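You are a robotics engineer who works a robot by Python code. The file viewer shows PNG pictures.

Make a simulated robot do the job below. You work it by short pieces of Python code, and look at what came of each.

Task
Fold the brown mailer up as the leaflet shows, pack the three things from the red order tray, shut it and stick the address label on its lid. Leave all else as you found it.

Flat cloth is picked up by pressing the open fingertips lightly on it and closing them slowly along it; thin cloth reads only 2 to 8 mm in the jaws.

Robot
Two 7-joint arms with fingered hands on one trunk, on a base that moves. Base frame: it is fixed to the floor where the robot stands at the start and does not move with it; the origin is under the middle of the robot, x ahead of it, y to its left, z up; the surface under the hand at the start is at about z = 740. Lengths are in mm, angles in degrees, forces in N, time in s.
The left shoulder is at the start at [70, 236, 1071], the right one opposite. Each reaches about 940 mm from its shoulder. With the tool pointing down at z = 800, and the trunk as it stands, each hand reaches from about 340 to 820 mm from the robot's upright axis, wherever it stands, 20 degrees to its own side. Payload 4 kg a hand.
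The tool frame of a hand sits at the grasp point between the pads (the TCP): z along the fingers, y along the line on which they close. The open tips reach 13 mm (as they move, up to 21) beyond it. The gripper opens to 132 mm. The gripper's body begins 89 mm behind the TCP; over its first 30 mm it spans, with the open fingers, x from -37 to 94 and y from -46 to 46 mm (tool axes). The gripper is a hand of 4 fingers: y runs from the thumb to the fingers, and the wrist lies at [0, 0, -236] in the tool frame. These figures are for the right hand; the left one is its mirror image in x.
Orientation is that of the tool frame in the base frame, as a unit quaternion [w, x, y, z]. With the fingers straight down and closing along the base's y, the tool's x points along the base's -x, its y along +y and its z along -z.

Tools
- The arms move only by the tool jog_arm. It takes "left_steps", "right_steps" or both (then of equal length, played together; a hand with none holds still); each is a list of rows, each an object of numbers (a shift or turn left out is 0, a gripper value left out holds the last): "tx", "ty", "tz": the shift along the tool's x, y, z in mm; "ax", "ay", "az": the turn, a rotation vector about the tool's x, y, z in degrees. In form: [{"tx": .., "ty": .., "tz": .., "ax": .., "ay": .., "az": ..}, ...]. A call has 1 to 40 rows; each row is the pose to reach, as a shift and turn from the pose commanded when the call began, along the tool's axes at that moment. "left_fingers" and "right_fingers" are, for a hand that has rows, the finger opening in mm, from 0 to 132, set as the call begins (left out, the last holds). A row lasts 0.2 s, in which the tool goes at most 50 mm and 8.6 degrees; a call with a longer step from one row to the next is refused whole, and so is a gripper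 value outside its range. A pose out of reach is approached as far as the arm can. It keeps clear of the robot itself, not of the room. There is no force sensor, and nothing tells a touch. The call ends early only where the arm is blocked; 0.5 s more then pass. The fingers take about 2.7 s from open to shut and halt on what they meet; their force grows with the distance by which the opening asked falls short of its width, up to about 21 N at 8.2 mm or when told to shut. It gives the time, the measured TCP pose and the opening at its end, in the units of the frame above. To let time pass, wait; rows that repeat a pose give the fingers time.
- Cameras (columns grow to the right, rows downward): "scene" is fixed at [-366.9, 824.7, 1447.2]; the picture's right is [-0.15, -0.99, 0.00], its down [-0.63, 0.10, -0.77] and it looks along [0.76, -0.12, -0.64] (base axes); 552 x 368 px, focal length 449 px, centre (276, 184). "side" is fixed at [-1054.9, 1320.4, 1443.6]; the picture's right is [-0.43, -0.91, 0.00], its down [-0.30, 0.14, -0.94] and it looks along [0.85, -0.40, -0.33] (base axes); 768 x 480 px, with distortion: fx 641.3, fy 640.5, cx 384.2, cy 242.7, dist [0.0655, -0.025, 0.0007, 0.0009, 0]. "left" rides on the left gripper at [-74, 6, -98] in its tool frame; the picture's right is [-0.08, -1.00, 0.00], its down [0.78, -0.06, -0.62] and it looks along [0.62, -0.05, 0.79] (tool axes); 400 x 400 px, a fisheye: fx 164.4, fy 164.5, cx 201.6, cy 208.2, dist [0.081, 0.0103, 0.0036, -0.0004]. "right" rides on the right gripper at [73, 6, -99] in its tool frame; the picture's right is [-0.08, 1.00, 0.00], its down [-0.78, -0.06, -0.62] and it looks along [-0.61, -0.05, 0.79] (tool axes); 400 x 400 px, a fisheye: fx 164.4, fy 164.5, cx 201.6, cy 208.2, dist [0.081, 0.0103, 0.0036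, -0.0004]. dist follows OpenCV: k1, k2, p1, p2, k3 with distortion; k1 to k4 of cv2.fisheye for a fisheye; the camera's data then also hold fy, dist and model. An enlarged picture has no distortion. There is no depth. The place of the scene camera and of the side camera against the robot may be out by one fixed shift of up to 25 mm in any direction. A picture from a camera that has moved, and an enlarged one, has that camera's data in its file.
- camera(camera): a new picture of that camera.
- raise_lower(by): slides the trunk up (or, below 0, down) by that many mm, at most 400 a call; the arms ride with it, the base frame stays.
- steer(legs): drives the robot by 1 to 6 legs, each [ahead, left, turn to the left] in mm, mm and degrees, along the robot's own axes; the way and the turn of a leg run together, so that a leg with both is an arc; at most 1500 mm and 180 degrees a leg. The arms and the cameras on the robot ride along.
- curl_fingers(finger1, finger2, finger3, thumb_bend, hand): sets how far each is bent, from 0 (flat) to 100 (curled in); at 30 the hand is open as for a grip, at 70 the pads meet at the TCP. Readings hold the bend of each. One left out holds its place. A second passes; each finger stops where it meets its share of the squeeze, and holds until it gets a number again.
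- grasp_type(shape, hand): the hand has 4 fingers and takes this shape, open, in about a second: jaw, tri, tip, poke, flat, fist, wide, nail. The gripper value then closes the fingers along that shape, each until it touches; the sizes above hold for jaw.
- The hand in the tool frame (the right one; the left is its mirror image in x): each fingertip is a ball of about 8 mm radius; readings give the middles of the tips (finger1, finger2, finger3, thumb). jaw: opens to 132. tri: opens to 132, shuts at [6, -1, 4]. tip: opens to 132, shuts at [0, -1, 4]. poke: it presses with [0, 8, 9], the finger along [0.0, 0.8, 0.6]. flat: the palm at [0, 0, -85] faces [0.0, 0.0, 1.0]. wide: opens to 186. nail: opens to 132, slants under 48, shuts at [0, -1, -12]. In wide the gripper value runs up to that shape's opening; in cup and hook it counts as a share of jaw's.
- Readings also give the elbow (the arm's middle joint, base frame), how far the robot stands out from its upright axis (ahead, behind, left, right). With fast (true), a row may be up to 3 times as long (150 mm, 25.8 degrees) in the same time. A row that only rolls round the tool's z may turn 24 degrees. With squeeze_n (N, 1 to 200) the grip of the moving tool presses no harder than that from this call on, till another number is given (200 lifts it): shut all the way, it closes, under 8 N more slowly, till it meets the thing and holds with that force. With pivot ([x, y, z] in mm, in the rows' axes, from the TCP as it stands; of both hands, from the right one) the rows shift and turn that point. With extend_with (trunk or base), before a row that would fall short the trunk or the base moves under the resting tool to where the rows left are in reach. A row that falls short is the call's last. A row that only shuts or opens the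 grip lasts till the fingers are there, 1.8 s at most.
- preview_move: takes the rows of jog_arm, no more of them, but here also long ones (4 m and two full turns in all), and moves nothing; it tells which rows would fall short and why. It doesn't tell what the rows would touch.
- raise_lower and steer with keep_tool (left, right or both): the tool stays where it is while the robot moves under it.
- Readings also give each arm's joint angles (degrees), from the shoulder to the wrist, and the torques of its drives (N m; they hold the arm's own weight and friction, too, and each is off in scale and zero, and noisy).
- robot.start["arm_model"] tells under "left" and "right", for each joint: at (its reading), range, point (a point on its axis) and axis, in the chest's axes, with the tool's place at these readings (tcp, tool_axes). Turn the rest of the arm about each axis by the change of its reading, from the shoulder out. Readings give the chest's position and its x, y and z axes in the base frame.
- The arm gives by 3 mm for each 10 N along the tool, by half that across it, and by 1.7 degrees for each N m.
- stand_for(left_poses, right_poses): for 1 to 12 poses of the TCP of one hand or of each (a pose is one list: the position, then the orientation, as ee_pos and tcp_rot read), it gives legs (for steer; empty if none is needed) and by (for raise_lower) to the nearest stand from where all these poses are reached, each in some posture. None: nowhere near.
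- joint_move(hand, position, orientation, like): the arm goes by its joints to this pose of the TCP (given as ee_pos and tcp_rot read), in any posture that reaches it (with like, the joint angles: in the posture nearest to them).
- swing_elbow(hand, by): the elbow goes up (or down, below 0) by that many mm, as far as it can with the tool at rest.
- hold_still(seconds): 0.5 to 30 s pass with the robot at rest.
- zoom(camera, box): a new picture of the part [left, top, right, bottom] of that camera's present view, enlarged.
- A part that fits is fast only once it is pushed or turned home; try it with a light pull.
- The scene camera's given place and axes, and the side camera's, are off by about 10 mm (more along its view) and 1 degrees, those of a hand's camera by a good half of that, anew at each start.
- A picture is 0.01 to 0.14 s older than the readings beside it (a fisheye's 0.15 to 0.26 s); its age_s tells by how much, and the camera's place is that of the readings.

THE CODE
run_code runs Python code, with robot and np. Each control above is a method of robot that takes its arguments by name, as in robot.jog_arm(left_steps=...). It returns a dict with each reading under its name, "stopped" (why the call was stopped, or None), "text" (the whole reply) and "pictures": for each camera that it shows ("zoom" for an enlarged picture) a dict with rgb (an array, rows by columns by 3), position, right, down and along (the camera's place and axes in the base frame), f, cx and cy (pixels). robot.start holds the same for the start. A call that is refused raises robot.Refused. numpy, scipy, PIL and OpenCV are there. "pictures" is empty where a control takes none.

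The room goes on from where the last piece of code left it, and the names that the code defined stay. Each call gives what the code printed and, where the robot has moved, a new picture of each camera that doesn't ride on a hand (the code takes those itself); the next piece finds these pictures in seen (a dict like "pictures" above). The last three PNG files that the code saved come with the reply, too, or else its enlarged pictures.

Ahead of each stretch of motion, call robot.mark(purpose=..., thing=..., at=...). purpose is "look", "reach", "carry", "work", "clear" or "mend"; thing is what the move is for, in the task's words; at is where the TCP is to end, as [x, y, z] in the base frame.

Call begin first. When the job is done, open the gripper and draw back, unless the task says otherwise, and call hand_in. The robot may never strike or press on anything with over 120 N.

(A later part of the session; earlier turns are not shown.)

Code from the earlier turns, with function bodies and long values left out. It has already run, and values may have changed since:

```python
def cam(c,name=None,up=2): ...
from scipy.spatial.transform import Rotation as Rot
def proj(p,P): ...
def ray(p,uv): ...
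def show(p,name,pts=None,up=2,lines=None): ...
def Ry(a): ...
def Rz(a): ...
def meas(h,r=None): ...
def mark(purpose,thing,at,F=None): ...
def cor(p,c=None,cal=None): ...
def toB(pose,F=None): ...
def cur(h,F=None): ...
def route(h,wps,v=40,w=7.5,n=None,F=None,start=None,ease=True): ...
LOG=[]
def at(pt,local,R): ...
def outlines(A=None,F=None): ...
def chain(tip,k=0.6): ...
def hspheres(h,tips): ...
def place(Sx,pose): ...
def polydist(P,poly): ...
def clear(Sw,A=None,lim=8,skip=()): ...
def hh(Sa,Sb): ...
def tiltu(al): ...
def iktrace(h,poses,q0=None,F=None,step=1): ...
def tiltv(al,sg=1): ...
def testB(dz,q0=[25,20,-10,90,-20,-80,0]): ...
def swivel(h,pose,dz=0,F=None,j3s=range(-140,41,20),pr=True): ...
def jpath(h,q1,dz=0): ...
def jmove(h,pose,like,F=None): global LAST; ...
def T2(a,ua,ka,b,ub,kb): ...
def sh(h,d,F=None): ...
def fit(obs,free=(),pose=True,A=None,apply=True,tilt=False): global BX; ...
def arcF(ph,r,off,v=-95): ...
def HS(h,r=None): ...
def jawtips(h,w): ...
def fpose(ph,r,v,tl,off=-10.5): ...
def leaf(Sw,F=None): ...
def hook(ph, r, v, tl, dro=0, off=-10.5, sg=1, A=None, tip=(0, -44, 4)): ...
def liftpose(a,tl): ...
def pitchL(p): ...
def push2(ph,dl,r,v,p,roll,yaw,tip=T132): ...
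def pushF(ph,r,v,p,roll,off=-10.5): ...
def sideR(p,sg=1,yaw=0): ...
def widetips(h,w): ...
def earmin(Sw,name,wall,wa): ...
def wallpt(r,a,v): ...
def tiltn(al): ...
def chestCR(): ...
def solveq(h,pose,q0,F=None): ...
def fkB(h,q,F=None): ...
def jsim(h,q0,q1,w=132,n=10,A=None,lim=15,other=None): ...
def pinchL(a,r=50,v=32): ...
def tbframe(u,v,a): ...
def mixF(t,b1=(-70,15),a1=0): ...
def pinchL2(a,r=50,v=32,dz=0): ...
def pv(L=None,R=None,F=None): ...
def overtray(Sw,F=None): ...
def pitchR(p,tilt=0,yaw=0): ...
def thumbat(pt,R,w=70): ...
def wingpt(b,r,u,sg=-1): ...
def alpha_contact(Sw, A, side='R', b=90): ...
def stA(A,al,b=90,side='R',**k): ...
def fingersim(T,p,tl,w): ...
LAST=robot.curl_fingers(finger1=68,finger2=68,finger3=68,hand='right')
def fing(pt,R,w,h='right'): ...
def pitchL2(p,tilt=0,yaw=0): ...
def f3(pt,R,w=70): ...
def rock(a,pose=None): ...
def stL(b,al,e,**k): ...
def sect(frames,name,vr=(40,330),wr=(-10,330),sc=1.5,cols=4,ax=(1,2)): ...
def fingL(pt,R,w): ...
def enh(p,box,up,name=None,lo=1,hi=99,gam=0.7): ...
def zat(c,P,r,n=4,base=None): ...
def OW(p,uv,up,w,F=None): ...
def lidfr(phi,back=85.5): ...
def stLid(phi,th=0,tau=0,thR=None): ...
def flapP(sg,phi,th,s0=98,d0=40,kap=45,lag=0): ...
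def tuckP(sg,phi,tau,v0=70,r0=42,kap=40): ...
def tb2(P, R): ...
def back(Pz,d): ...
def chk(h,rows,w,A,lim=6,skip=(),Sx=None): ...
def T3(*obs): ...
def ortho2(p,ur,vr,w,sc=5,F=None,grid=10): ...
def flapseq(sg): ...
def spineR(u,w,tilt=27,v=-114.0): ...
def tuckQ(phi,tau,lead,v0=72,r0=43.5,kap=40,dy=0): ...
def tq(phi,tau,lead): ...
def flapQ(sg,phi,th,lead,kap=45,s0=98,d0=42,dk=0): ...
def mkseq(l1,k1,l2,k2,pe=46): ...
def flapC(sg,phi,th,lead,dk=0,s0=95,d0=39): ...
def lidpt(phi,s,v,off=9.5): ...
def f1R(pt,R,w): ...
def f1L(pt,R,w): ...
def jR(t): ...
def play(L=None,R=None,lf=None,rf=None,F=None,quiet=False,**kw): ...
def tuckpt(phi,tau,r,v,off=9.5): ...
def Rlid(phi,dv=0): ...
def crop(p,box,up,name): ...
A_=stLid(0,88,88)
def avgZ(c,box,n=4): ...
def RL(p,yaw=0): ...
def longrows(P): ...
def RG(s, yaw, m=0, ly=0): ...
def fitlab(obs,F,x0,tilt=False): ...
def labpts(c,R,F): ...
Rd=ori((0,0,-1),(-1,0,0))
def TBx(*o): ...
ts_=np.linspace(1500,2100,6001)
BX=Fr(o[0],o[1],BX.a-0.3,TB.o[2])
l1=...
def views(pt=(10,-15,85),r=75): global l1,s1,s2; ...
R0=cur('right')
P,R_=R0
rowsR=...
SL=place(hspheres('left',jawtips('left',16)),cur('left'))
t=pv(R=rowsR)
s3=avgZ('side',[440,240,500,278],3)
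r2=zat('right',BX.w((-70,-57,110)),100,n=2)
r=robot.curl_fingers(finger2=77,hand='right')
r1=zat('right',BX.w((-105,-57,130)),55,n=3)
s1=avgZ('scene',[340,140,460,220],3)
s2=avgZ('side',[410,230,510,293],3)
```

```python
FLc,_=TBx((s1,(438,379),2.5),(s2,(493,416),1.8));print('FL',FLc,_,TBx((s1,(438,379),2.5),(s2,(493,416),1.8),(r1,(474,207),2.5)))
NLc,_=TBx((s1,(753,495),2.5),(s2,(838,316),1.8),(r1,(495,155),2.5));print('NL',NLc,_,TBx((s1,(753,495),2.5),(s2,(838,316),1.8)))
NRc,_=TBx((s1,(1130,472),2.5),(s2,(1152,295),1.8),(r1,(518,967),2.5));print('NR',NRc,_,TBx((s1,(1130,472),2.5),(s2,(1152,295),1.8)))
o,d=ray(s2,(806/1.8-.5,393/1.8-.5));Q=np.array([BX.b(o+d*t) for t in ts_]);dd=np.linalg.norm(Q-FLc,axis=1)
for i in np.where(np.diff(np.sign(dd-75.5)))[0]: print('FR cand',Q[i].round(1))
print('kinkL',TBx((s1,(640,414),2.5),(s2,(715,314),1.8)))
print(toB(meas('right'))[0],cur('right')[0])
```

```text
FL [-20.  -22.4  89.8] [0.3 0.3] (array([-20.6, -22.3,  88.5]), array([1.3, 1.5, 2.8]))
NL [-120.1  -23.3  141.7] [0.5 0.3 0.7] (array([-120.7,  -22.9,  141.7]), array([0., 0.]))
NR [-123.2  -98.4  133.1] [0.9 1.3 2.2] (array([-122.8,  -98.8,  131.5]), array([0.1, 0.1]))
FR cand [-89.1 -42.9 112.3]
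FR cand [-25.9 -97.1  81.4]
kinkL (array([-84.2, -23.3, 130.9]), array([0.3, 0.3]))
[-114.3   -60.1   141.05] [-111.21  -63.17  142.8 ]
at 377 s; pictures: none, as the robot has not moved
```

```python
Pm,Rm=toB(meas('right'));R0=cur('right');loc=np.array([0.4,-9,0.5])
Pm=np.array([-113.0,-59.7,141.8]);off=R0[0]-Pm;pin0=Pm+R0[1]@loc
farm=np.array([-23,-59.7,85.6]);nearm=np.array([-121.7,-60.8,136.9]);ax=(farm-nearm)/np.linalg.norm(farm-nearm)
dR=Rz(-0.6)@Rot.from_rotvec(ax*np.radians(-7.5)).as_matrix();R1=dR@R0[1];dv=dR@(farm-pin0);print(pin0,dv,off)
def RP(pin,R_): P=at(pin,loc,R_);return (P[0]+off,R_)
vv=-20.4-dv[1]
wps=[RP(np.array([15,-40,88])-dv,R1),RP(np.array([53,-21,81])-dv,R1),RP((-41.5,vv,112.5),Ry(11)@R1)]
rowsR=route('right',wps,n=13)
L0=cur('left');Lp=(np.array([40+74,-21,77+13+17]),Rd)
rowsL=route('left',[(L0[0]+[3,0,22],Rd),(np.array([100,-21,116.]),Rd),Lp],n=11);rowsL+= [rowsL[-1]]*2
for i,(a,b) in enumerate(zip(rowsL,rowsR)):
    SL=place(hspheres('left',jawtips('left',min(132,16+9.8*(i+1)))),a);SR=place(hspheres('right',jawtips('right',16)),b)
    print(a[0].round(0),b[0].round(0),clear(SL,A_,lim=10),clear(SR,A_,lim=15),hh(SL,SR))
t=pv(L=rowsL,R=rowsR);print(t)
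iktrace('left',rowsL,step=4)
```

```text
[-116.92  -58.55  133.75] [ 94.03  -2.04 -47.9 ] [ 1.79 -3.47  1.  ]
[ 64. -21.  92.] [-107.  -61.  143.] {'back': ('thtip', 2.4), 'lid': ('tip1', 0.7)} {} ('f3', 'tip3', 92.4)
[ 64. -21. 100.] [-98. -55. 144.] {'lid': ('tip1', 8.5)} {} ('f3', 'tip3', 78.9)
[ 65. -21. 107.] [-87. -49. 145.] {} {} ('f3', 'tip3', 64.6)
[ 67. -21. 110.] [-76. -43. 145.] {} {} ('f3', 'tip3', 51.9)
[ 73. -21. 113.] [-63. -36. 144.] {} {} ('f3', 'tip3', 42.2)
[ 82. -21. 114.] [-49. -29. 142.] {} {} ('f3', 'tip3', 34.4)
[ 91. -21. 116.] [-38. -24. 140.] {} {} ('f3', 'tip3', 31.3)
[ 99. -21. 116.] [-35. -22. 137.] {} {} ('f3', 'tip3', 34.9)
[106. -21. 114.] [-35. -22. 134.] {} {} ('f3', 'tip3', 38.5)
[112. -21. 109.] [-35. -22. 130.] {} {} ('f3', 'tip3', 41.4)
[114. -21. 107.] [-34. -22. 126.] {} {} ('f3', 'tip3', 41.5)
[114. -21. 107.] [-34. -22. 123.] {} {'lid': ('th', 13.5), 'tuck': ('th', 14.5)} ('f3', 'tip3', 39.7)
[114. -21. 107.] [-34. -22. 121.] {} {'lid': ('th', 12.1), 'tuck': ('th', 13.1)} ('f3', 'tip3', 39.2)
every row is in reach
0 e0.0 m20 [  97   17 -119   82  -64   11  -34] [-133.  150.  520.]
4 e0.0 m20 [ 100   16 -120   81  -64   14  -34] [-133.  145.  536.]
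8 e0.0 m19 [  99   12 -120   70  -65   18  -39] [-123.  120.  529.]
12 e0.0 m19 [  97   10 -120   67  -65   18  -41] [-121.  112.  520.]
at 377 s; pictures: scene, side
```

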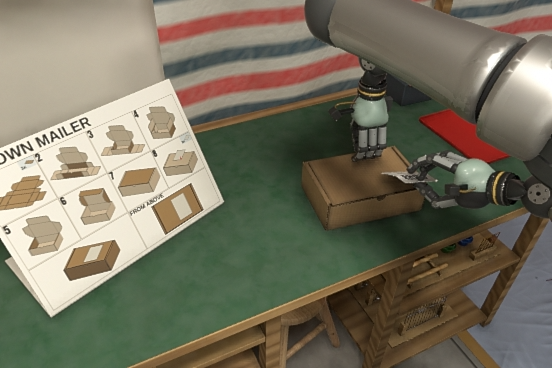

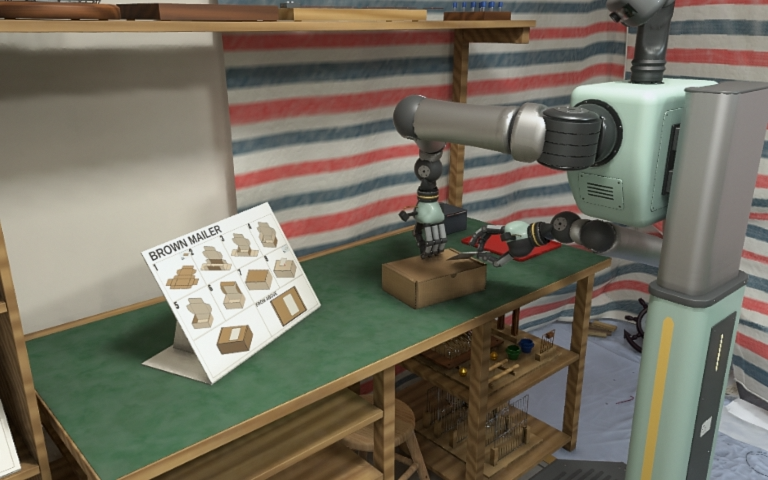

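```python
wps=[RP(np.array([15,-40,88])-dv,R1),RP(np.array([53,-21,81])-dv,R1),RP((-42.5,vv,109.5),Ry(11)@R1)]
rowsR=route('right',wps,n=13)
Lp=(np.array([40+74,-21,77+13+18]),Rd)
rowsL=route('left',[(L0[0]+[8,0,24],Rd),(np.array([106,-21,124.]),Rd),Lp],n=11);rowsL+= [rowsL[-1]]*2
print(clear(place(hspheres('right',jawtips('right',16)),rowsR[-1]),A_,lim=15))
t=pv(L=rowsL,R=rowsR);print(t)
if 'every row' in t:
    play(L=rowsL,R=rowsR,lf=132);print(LAST['left_fingertips'],LAST['right_fingertips'],LAST['left_joint torques']);views(r=85)
```

```text
{'front': ('th', 14.0), 'lid': ('th', 9.1), 'tuck': ('th', 9.9)}
every row is in reach
left tcp [113.4 -21.5 106.5] err [-0.6 -0.5 -1.5] [-0.2  0.  -0.1] w 131.9 q [  95   10 -114   65  -70   14  -42] elb [-122.  125.  504.]
   tips [[39.1, 2.5, 100.8], [39.5, -21.3, 100.3], [39.1, -44.1, 101.3], [189.8, -21.8, 102.6]]
right tcp [-37.1 -18.1 117. ] err [-1.8  3.7 -0.7] [-0.  -0.4  0.1] w 27.0 q [  1  -5 -62 112  63 -52 -17] elb [-373. -368.  145.]
   tips [[-31.4, 6.0, 131.5], [-44.2, -20.6, 116.5], [-14.6, -36.1, 123.1], [-46.1, -17.2, 99.8]]
[[-23.9, 74.3, 5.7], [-0.1, 73.9, 6.3], [22.7, 74.2, 5.3], [0.1, -76.4, 3.9]] [[23.0, 16.3, 4.9], [0.0, -5.0, -5.7], [-23.0, 17.6, 5.3], [0.5, -19.0, 4.2]] [33.89, 0.54, 4.86, -2.5, -0.14, 0.05, -0.01]
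at 380 s; pictures: scene, side, a.png, b.png, c.png
```

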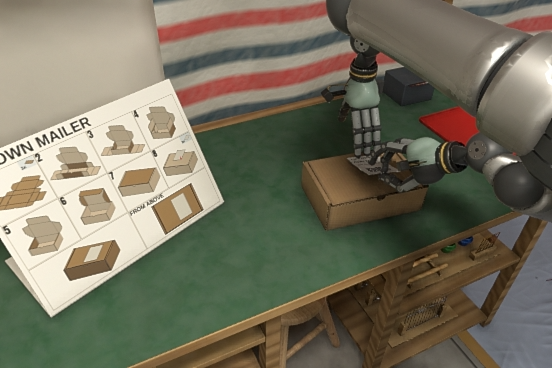

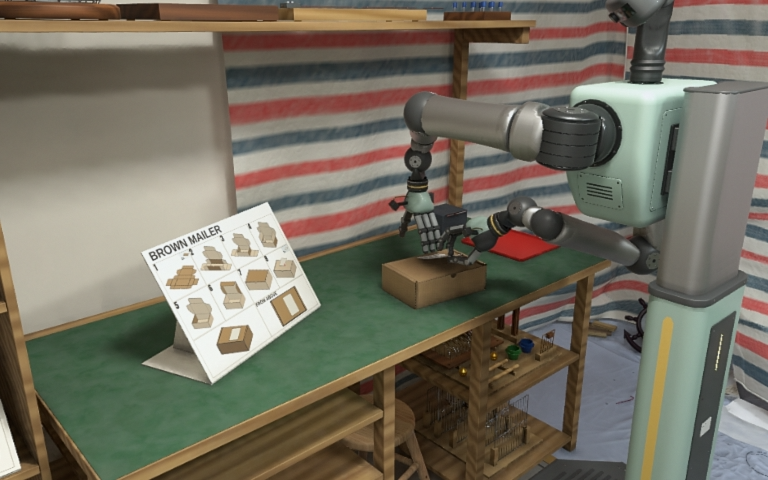

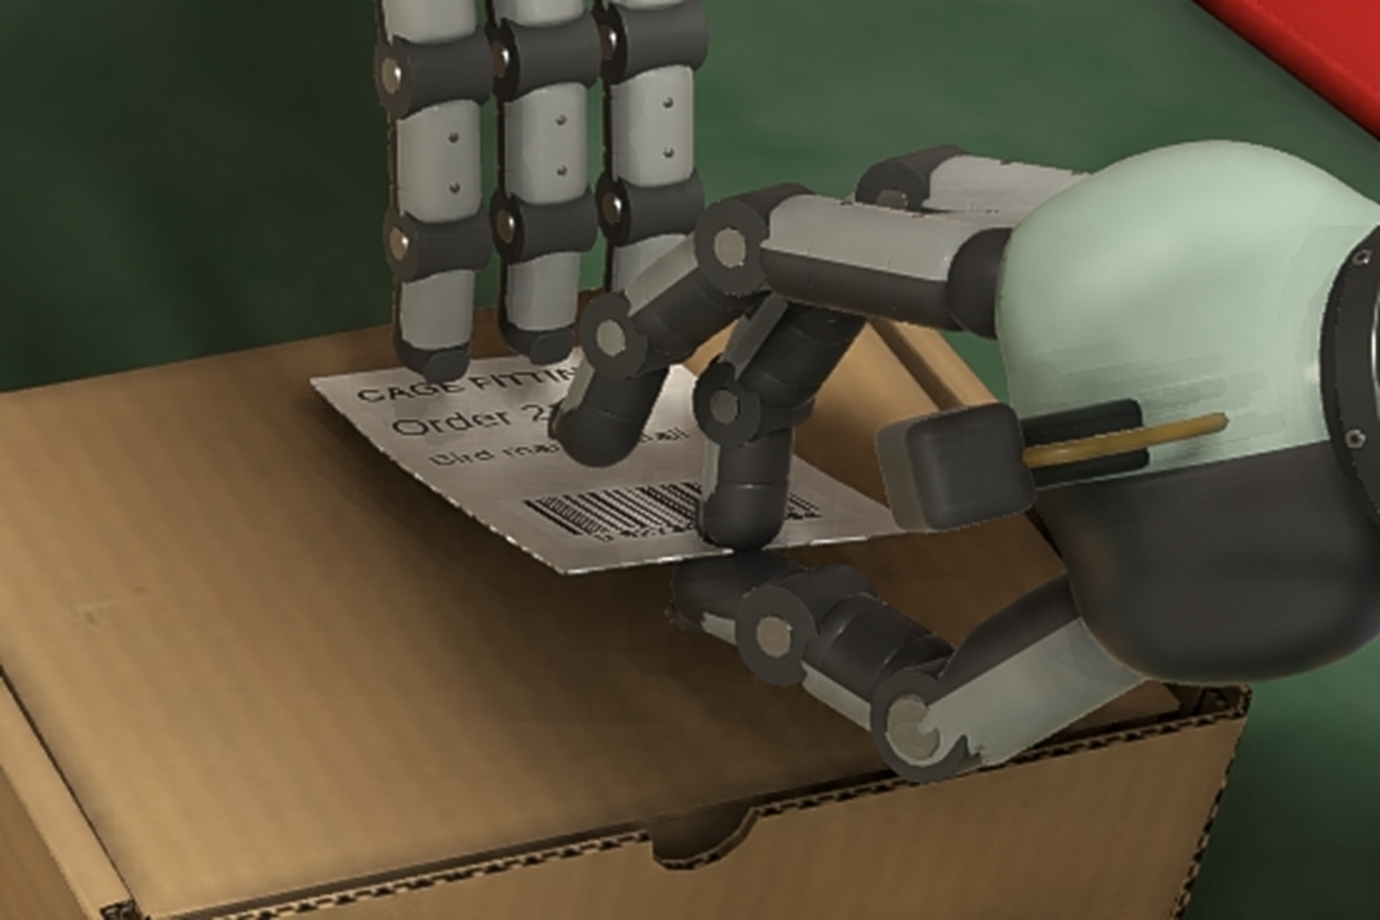

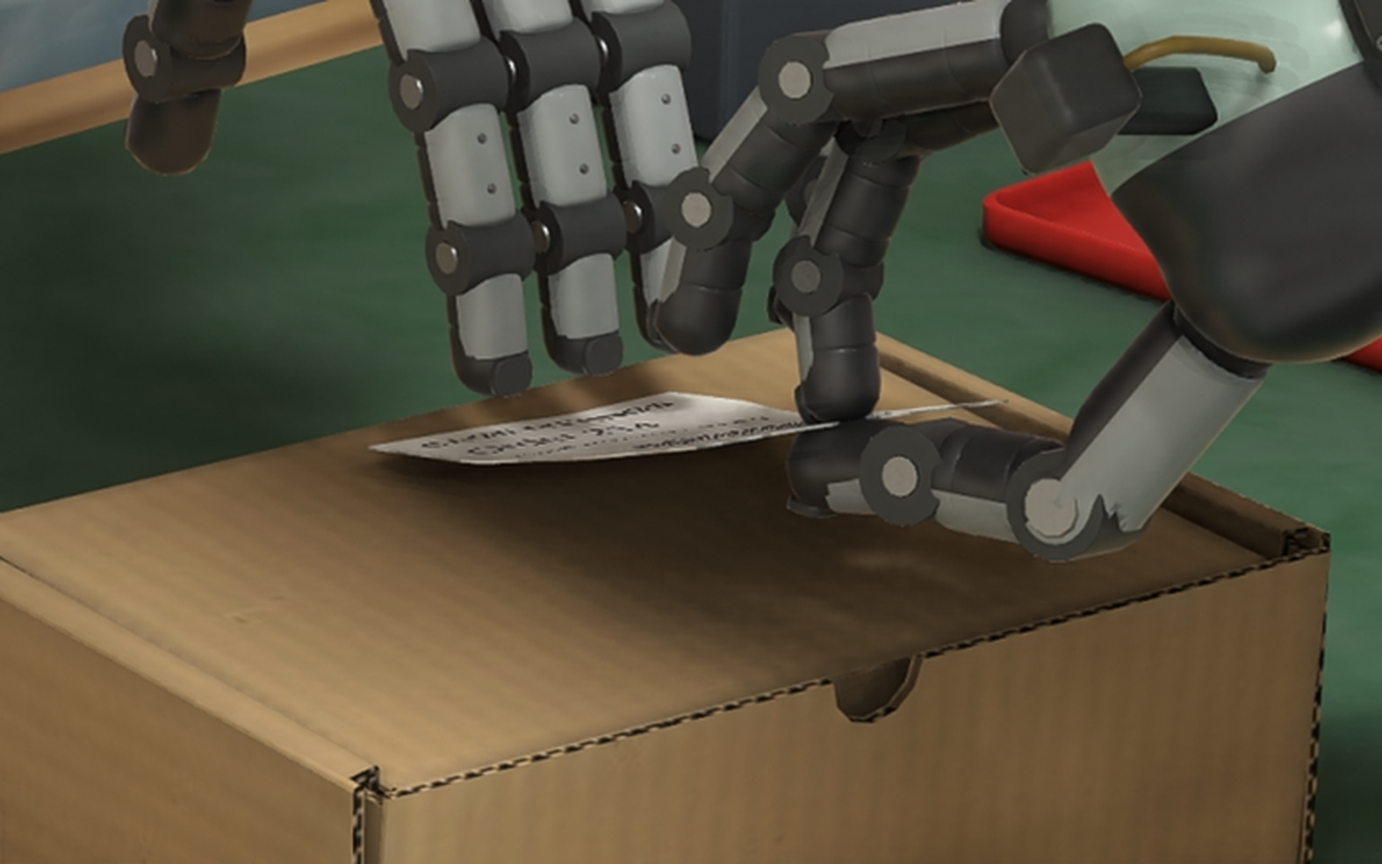

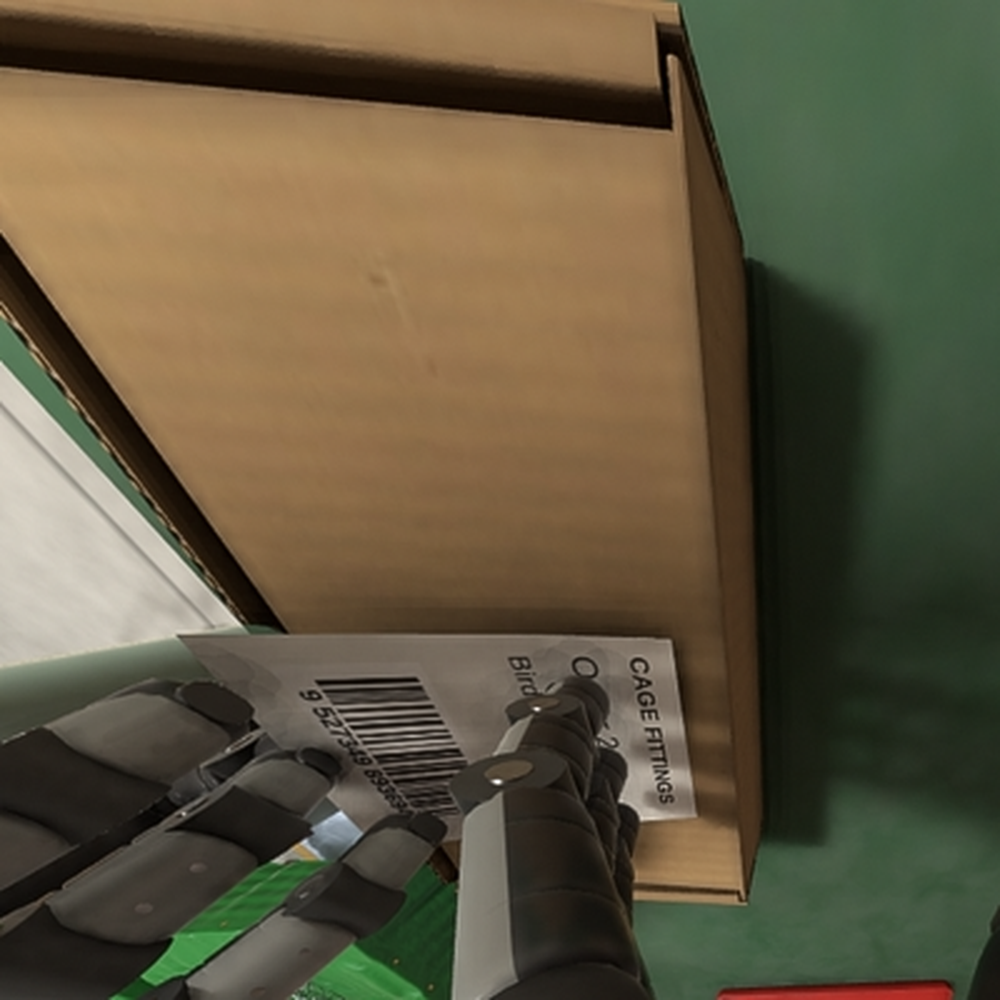

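```python
print('FL',TBx((s1,(310,378),2.5),(s2,(368,448),1.8),(l1,(671,640),2.5)))
print('FR',TBx((s2,(672,392),1.8),(l1,(697,817),2.5)))
print('NL',TBx((s1,(562,575),2.5),(l1,(177,635),2.5)))
print('NR',OW(s2,(1010,401),1.8,106,BX).round(1),OW(s2,(1010,401),1.8,109,BX).round(1))
print('lid BL',OW(l1,(671,130),2.5,77,BX).round(1),'BR',OW(l1,(738,892),2.5,77,BX).round(1))
```

```text
FL (array([60.9, 16.5, 80.4]), array([0.7, 0.2, 0.6]))
FR (array([ 59.2, -58.8,  77.1]), array([0.9, 0.9]))
NL (array([-47.4,  17. , 113.6]), array([0.1, 0.1]))
NR [-42.4 -64.6 106. ] [-48.7 -59.3 109. ]
lid BL [ 74.2 107.3  77. ] BR [  75.4 -106.1   77. ]
at 380 s; pictures: none, as the robot has not moved
```

```python
L0=cur('left')
rowsL=[(np.array([115.5,-21.0,w]),Rd) for w in (104,99,95,91.5,88.5,86,85.5,85.5,85.5,85.5)]
mark('work','address label',rowsL[-1][0])
play(L=rowsL);print(LAST['left_fingertips'],LAST['right_fingertips'],LAST['left_joint torques']);views(r=85)
```

```text
left tcp [116.  -21.5  86.2] err [ 0.5 -0.5  0.7] [-0.1  0.4 -0.2] w 130.7 q [  93    8 -115   62  -69   14  -44] elb [-121.  119.  489.]
   tips [[42.3, 2.0, 82.8], [42.4, -21.0, 83.1], [41.9, -44.6, 82.2], [192.4, -21.8, 81.8]]
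right tcp [-36.8 -18.2 116.8] err [-1.5  3.6 -0.9] [-0.2 -0.4  0.1] w 27.0 q [  1  -4 -62 112  63 -52 -17] elb [-373. -368.  145.]
   tips [[-31.1, 5.8, 131.2], [-43.9, -20.8, 116.3], [-14.3, -36.2, 123.0], [-45.8, -17.4, 99.6]]
[[-23.3, 73.7, 4.0], [-0.3, 73.6, 3.7], [23.3, 74.0, 4.6], [0.1, -76.4, 3.9]] [[23.0, 16.3, 4.9], [0.0, -5.0, -5.7], [-23.0, 17.6, 5.3], [0.5, -19.0, 4.2]] [31.48, 0.72, 4.26, -2.78, 0.3, -0.44, 0.0]
Traceback (most recent call last):
  File "code296", line 4, in <module>
    play(L=rowsL);print(LAST['left_fingertips'],LAST['right_fingertips'],LAST['left_joint torques']);views(r=85)
                                                                                                     ~~~~~^^^^^^
  File "code286", line 12, in views
    l1=zat('left',BX.w(pt),r,n=2);show(l1,'c.png',None,2.5)
  File "code195", line 4, in zat
    zs=[zoom(c,bx) for i in range(n)]
        ~~~~^^^^^^
  File "code2", line 2, in zoom
    r=robot.zoom(camera=cam,box=box)
Refused: -3 is not a number from 0 to 400
at 382 s; pictures: scene, side, a.png, b.png
```

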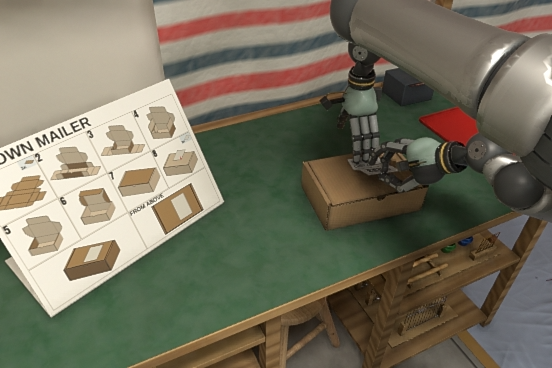

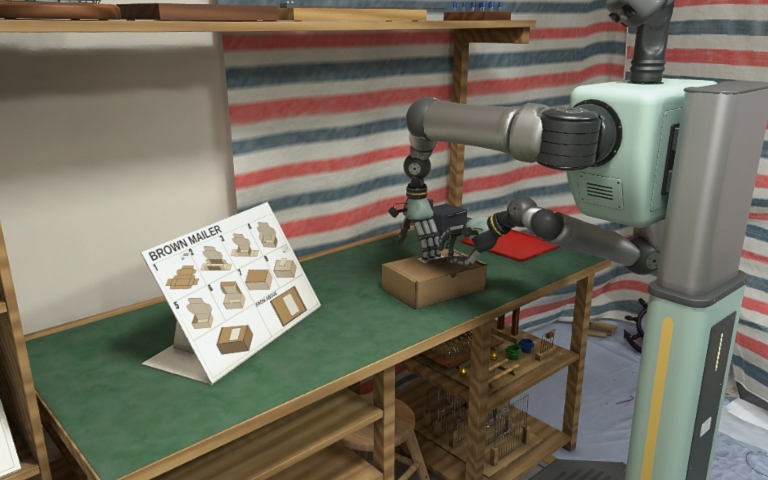

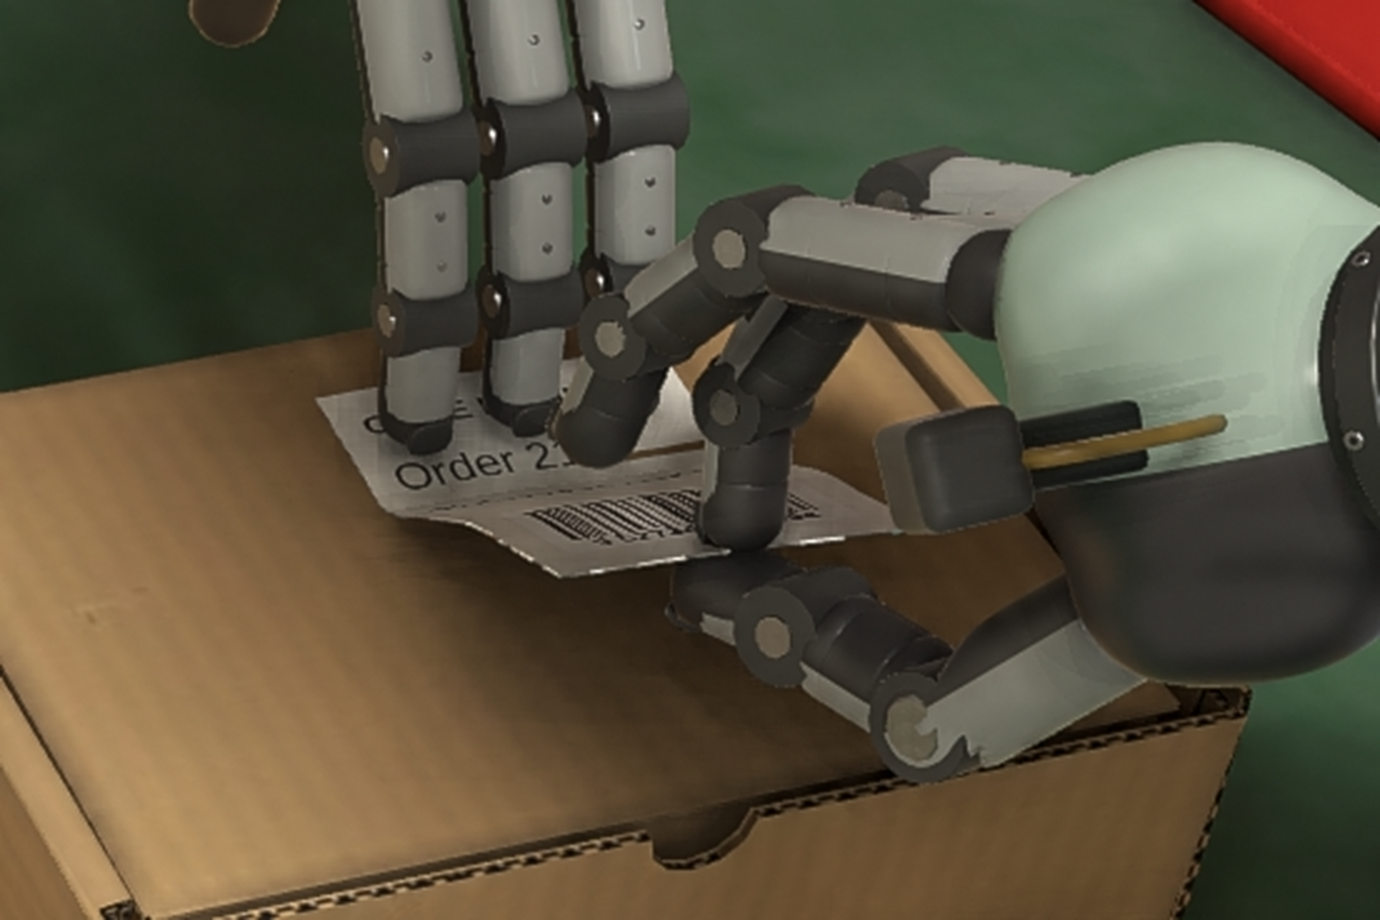

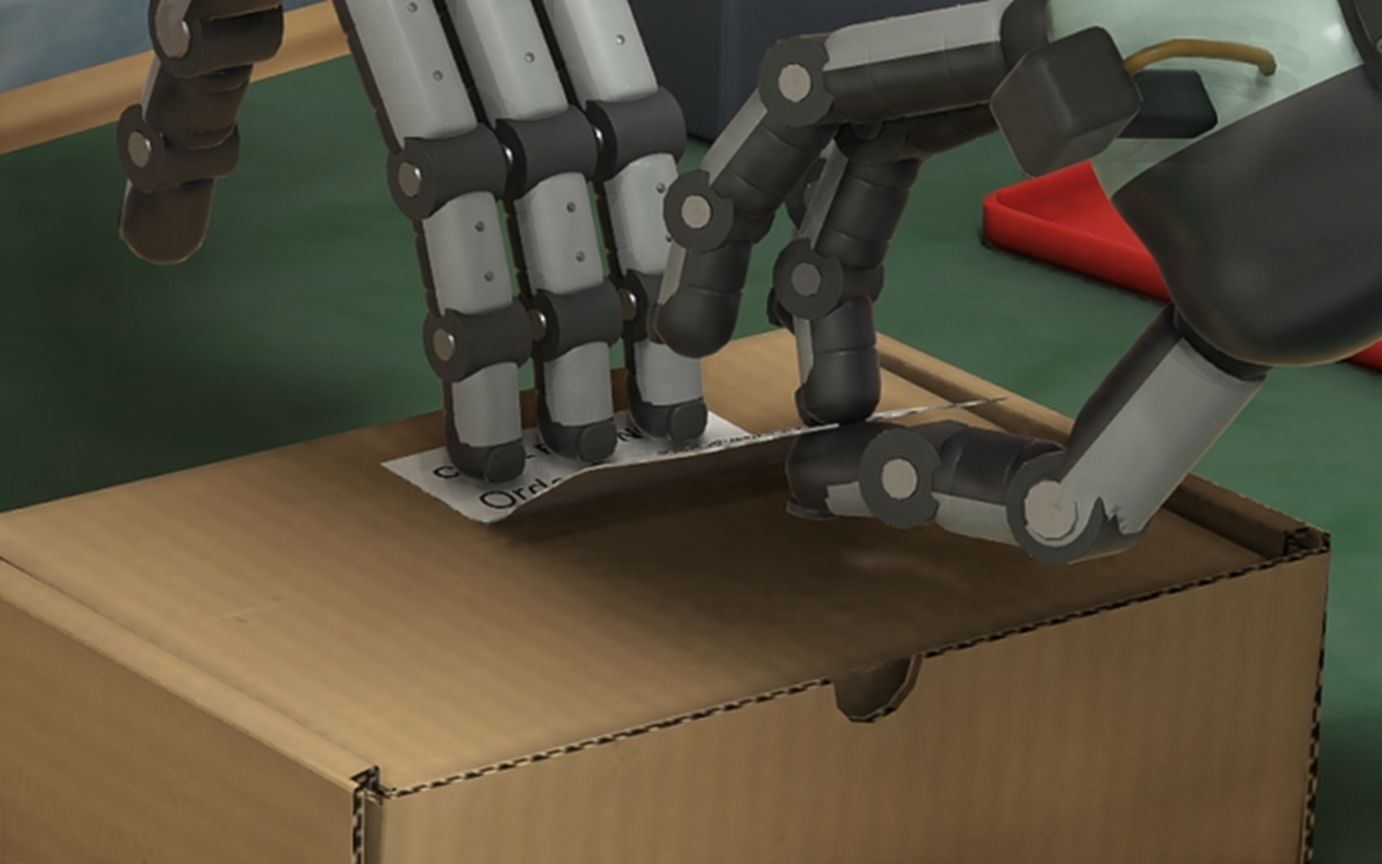

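```python
def views(pt=(10,-15,85),r=75):
    global s1,s2,l1
    s1=avgZ('scene',[320,125,440,205],3);show(s1,'a.png',None,2.5)
    s2=avgZ('side',[390,225,490,288],3);show(s2,'b.png',None,1.8)
    b=cor(cam('left'),'left');uv=proj(b,[BX.w(pt)])[0];r=int(min(r,*(uv-1),*(399-uv)))
    l1=zat('left',BX.w(pt),r,n=2,base=b);show(l1,'c.png',None,2.5)
P,R_=cur('right');L0=cur('left')
rowsR=[(P+[d,0,h],R_) for d,h in ((0,0),(0,0),(0,0),(-2,0),(-7,0),(-14,0),(-22,0.5),(-30,1.5),(-35,2))]
rowsL=[(L0[0]+[0,0,h],Rd) for h in (-1.5,-3)]
for b in rowsR[::2]: print(clear(place(hspheres('right',jawtips('right',20)),b),A_,lim=15))
t=pv(R=rowsR);print(t)
if 'every row' in t:
    mark('clear','address label',rowsR[-1][0])
    play(L=rowsL,R=rowsR,rf=20);print(LAST['left_fingertips'],LAST['right_fingertips'],LAST['left_joint torques']);views()
```

```text
{'front': ('th', 12.7), 'lid': ('th', 7.9), 'tuck': ('th', 8.4)}
{'front': ('th', 12.7), 'lid': ('th', 7.9), 'tuck': ('th', 8.4)}
{'front': ('th', 10.7), 'lid': ('th', 8.1), 'tuck': ('th', 8.1)}
{'front': ('th', 10.1), 'lid': ('th', 11.8), 'tuck': ('th', 11.8)}
{'front': ('th', 14.3)}
every row is in reach
left tcp [113.9 -21.4  85.3] err [-1.6 -0.4  2.8] [-0.1  0.8 -0. ] w 130.9 q [  92    8 -115   61  -69   15  -44] elb [-117.  114.  489.]
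   tips [[40.9, 1.7, 81.8], [40.8, -21.0, 81.3], [40.5, -44.0, 80.8], [190.2, -21.6, 80.4]]
right tcp [-72.3 -19.5 120.5] err [-2.   2.4  0.8] [ 0.1 -0.1  0.1] w 20.2 q [ -2  -6 -66 115  70 -49 -22] elb [-395. -366.  148.]
   tips [[-66.5, 4.6, 135.0], [-78.6, -22.0, 119.4], [-49.8, -37.4, 127.1], [-83.6, -19.1, 103.0]]
[[-23.1, 72.9, 4.5], [-0.4, 73.0, 5.1], [22.6, 73.3, 5.6], [0.1, -76.4, 3.9]] [[23.0, 16.3, 4.9], [-0.4, -5.0, -4.8], [-22.8, 18.0, 4.9], [0.7, -20.7, 2.6]] [30.22, -0.31, 3.72, -3.81, 0.79, -0.75, -0.07]
at 385 s; pictures: scene, side, a.png, b.png, c.png
```

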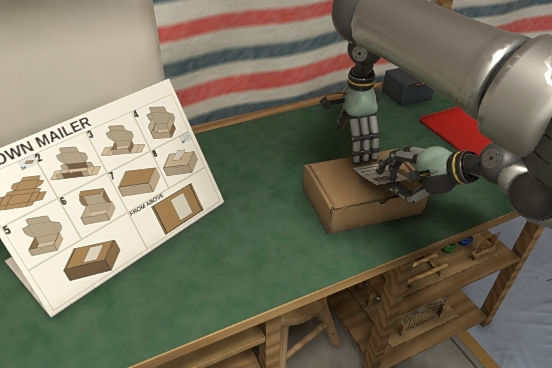

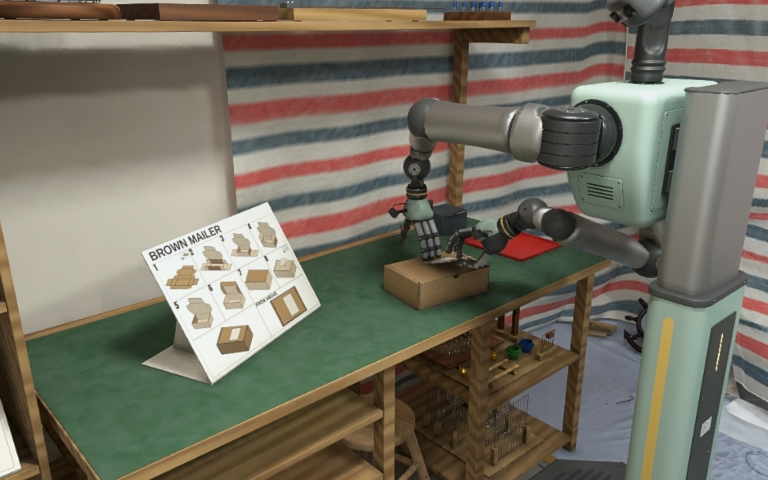

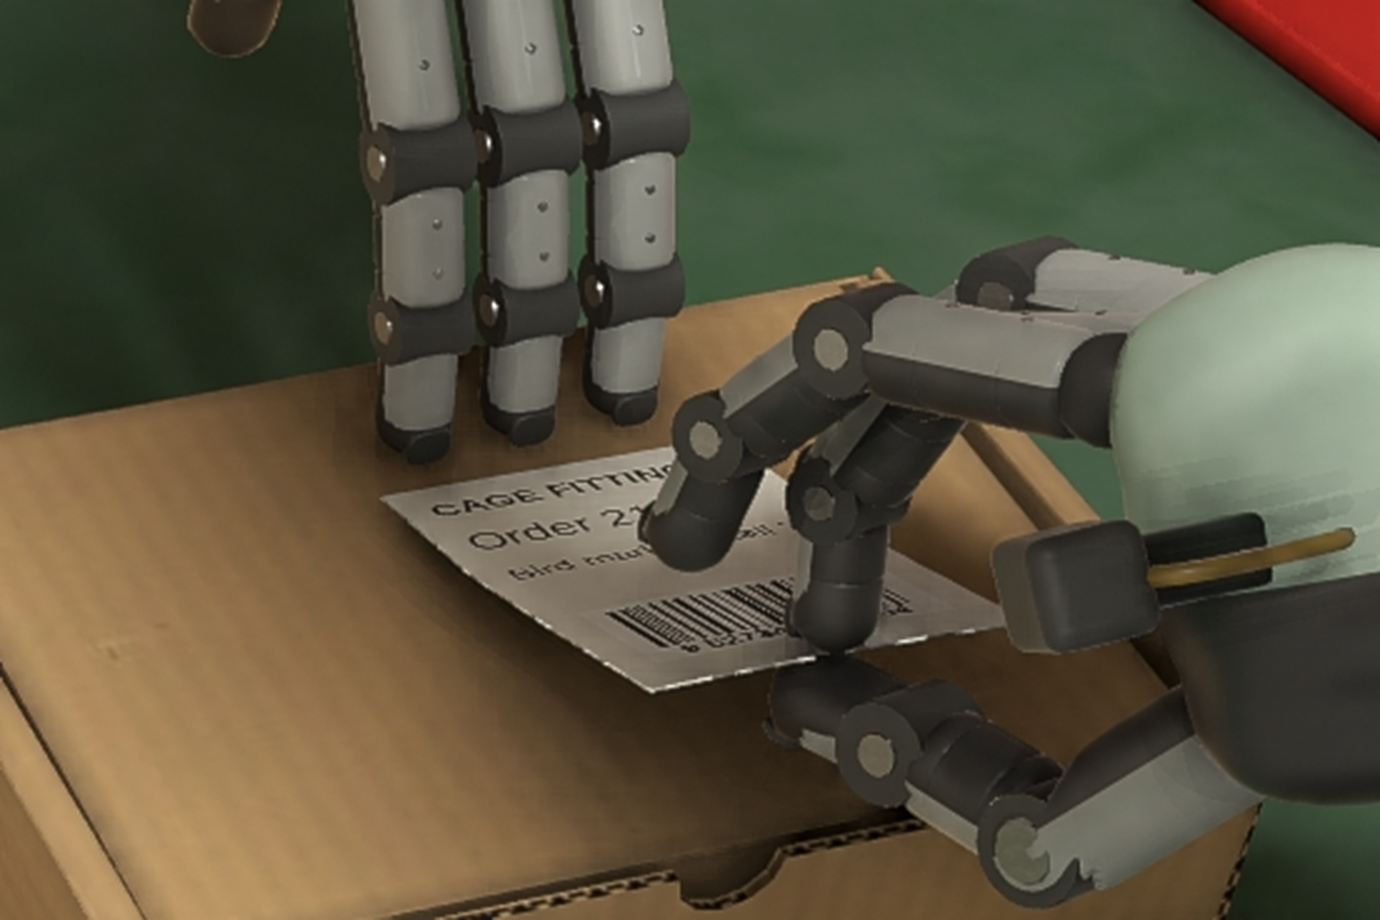

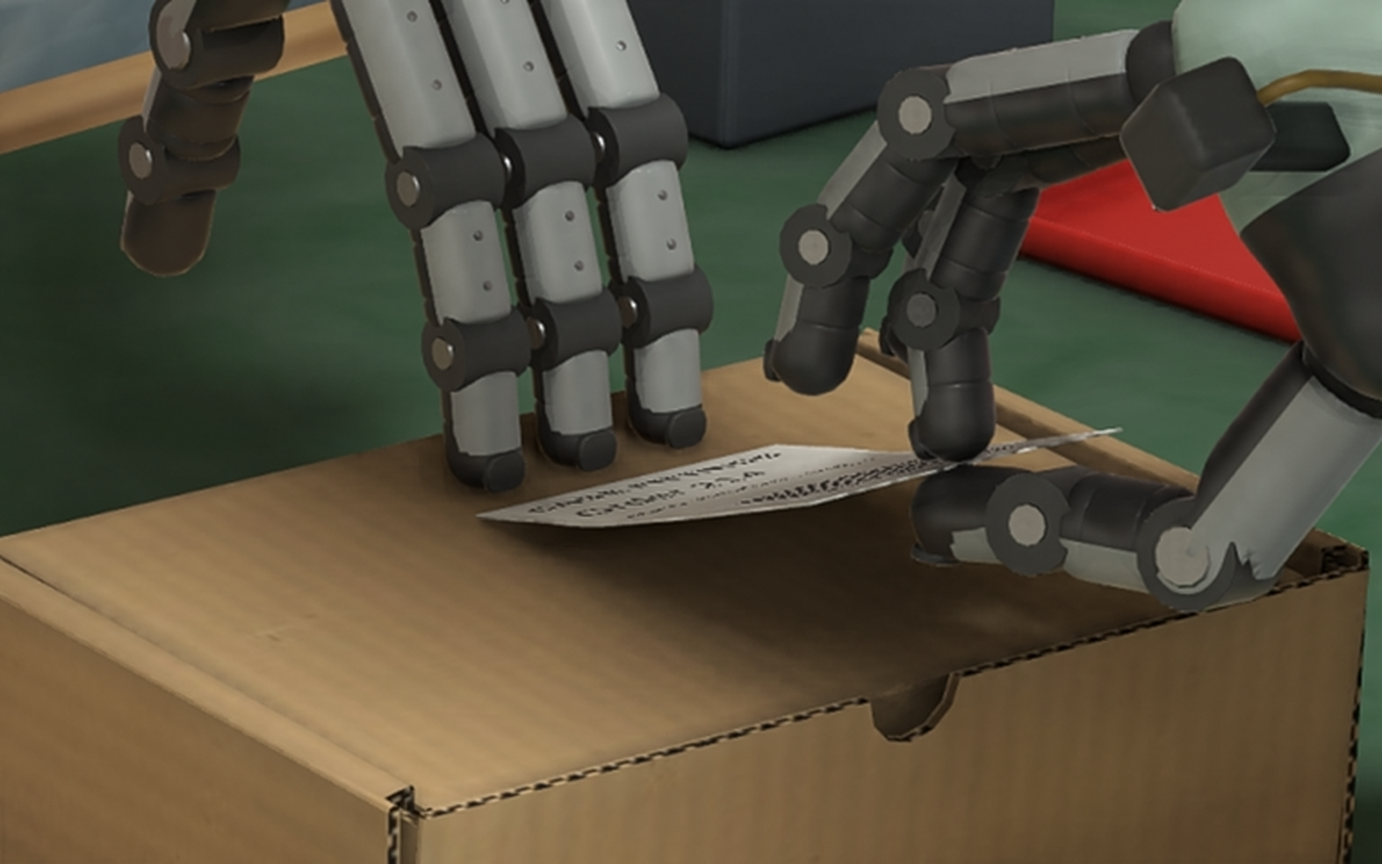

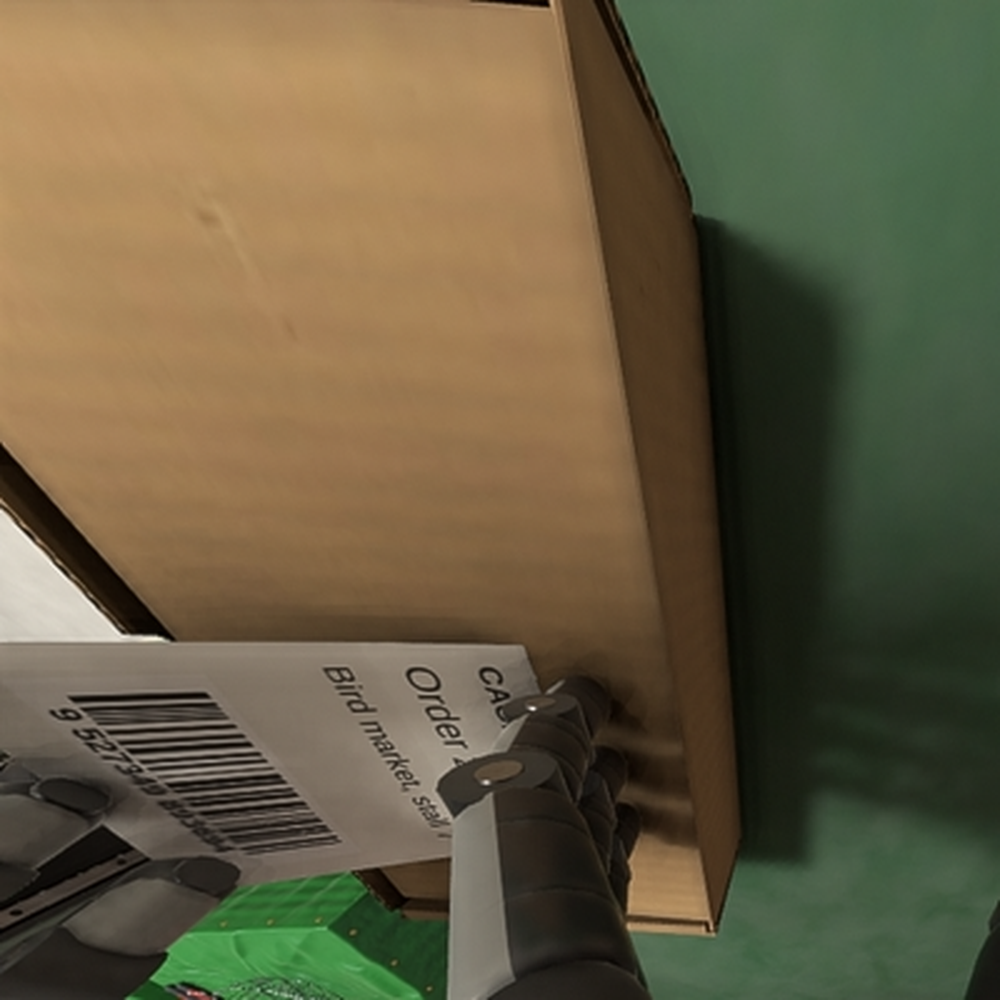

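```python
sA=avgZ('scene',[290,140,440,240],3);show(sA,'a.png',None,2.5)
sB=avgZ('side',[375,240,495,315],3);show(sB,'b.png',None,1.8)
for n,uv0,uv1 in [('FL',(352,776),(388,797)),('FR',(1330,533),(1368,552)),('BR',(835,314),(870,328))]:
    print(n,OW(s2,uv0,1.8,78.5,BX).round(1),OW(s2,uv1,1.8,78.5,BX).round(1))
print('FL',TBx((s1,(380,497),2.5),(s2,(476,516),1.8),(l1,(524,646),2.5)))
print('FR',[OW(s2,(778,445),1.8,w,BX).round(1) for w in (76,78)])
print('NL',TBx((s1,(653,692),2.5),(s2,(812,505),1.8)))
print(LAST['right_bend'],LAST['right_gripper_width'])
```

```text
FL [-74.9 116.3  78.5] [-86.6 116.6  78.5]
FR [ -78.  -118.1   78.5] [ -89.9 -117.4   78.5]
BR [  76.8 -116.1   78.5] [  65.8 -116.8   78.5]
FL (array([25. , 15.6, 76.9]), array([0.3, 0.2, 0.1]))
FR [array([ 25.9, -61.3,  76. ]), array([ 21.7, -58. ,  78. ])]
NL (array([-81.8,  15.7, 113.3]), array([0.2, 0.2]))
[65.0, 77.0, 64.0, 63.0] 20.2
at 385 s; pictures: a.png, b.png
```

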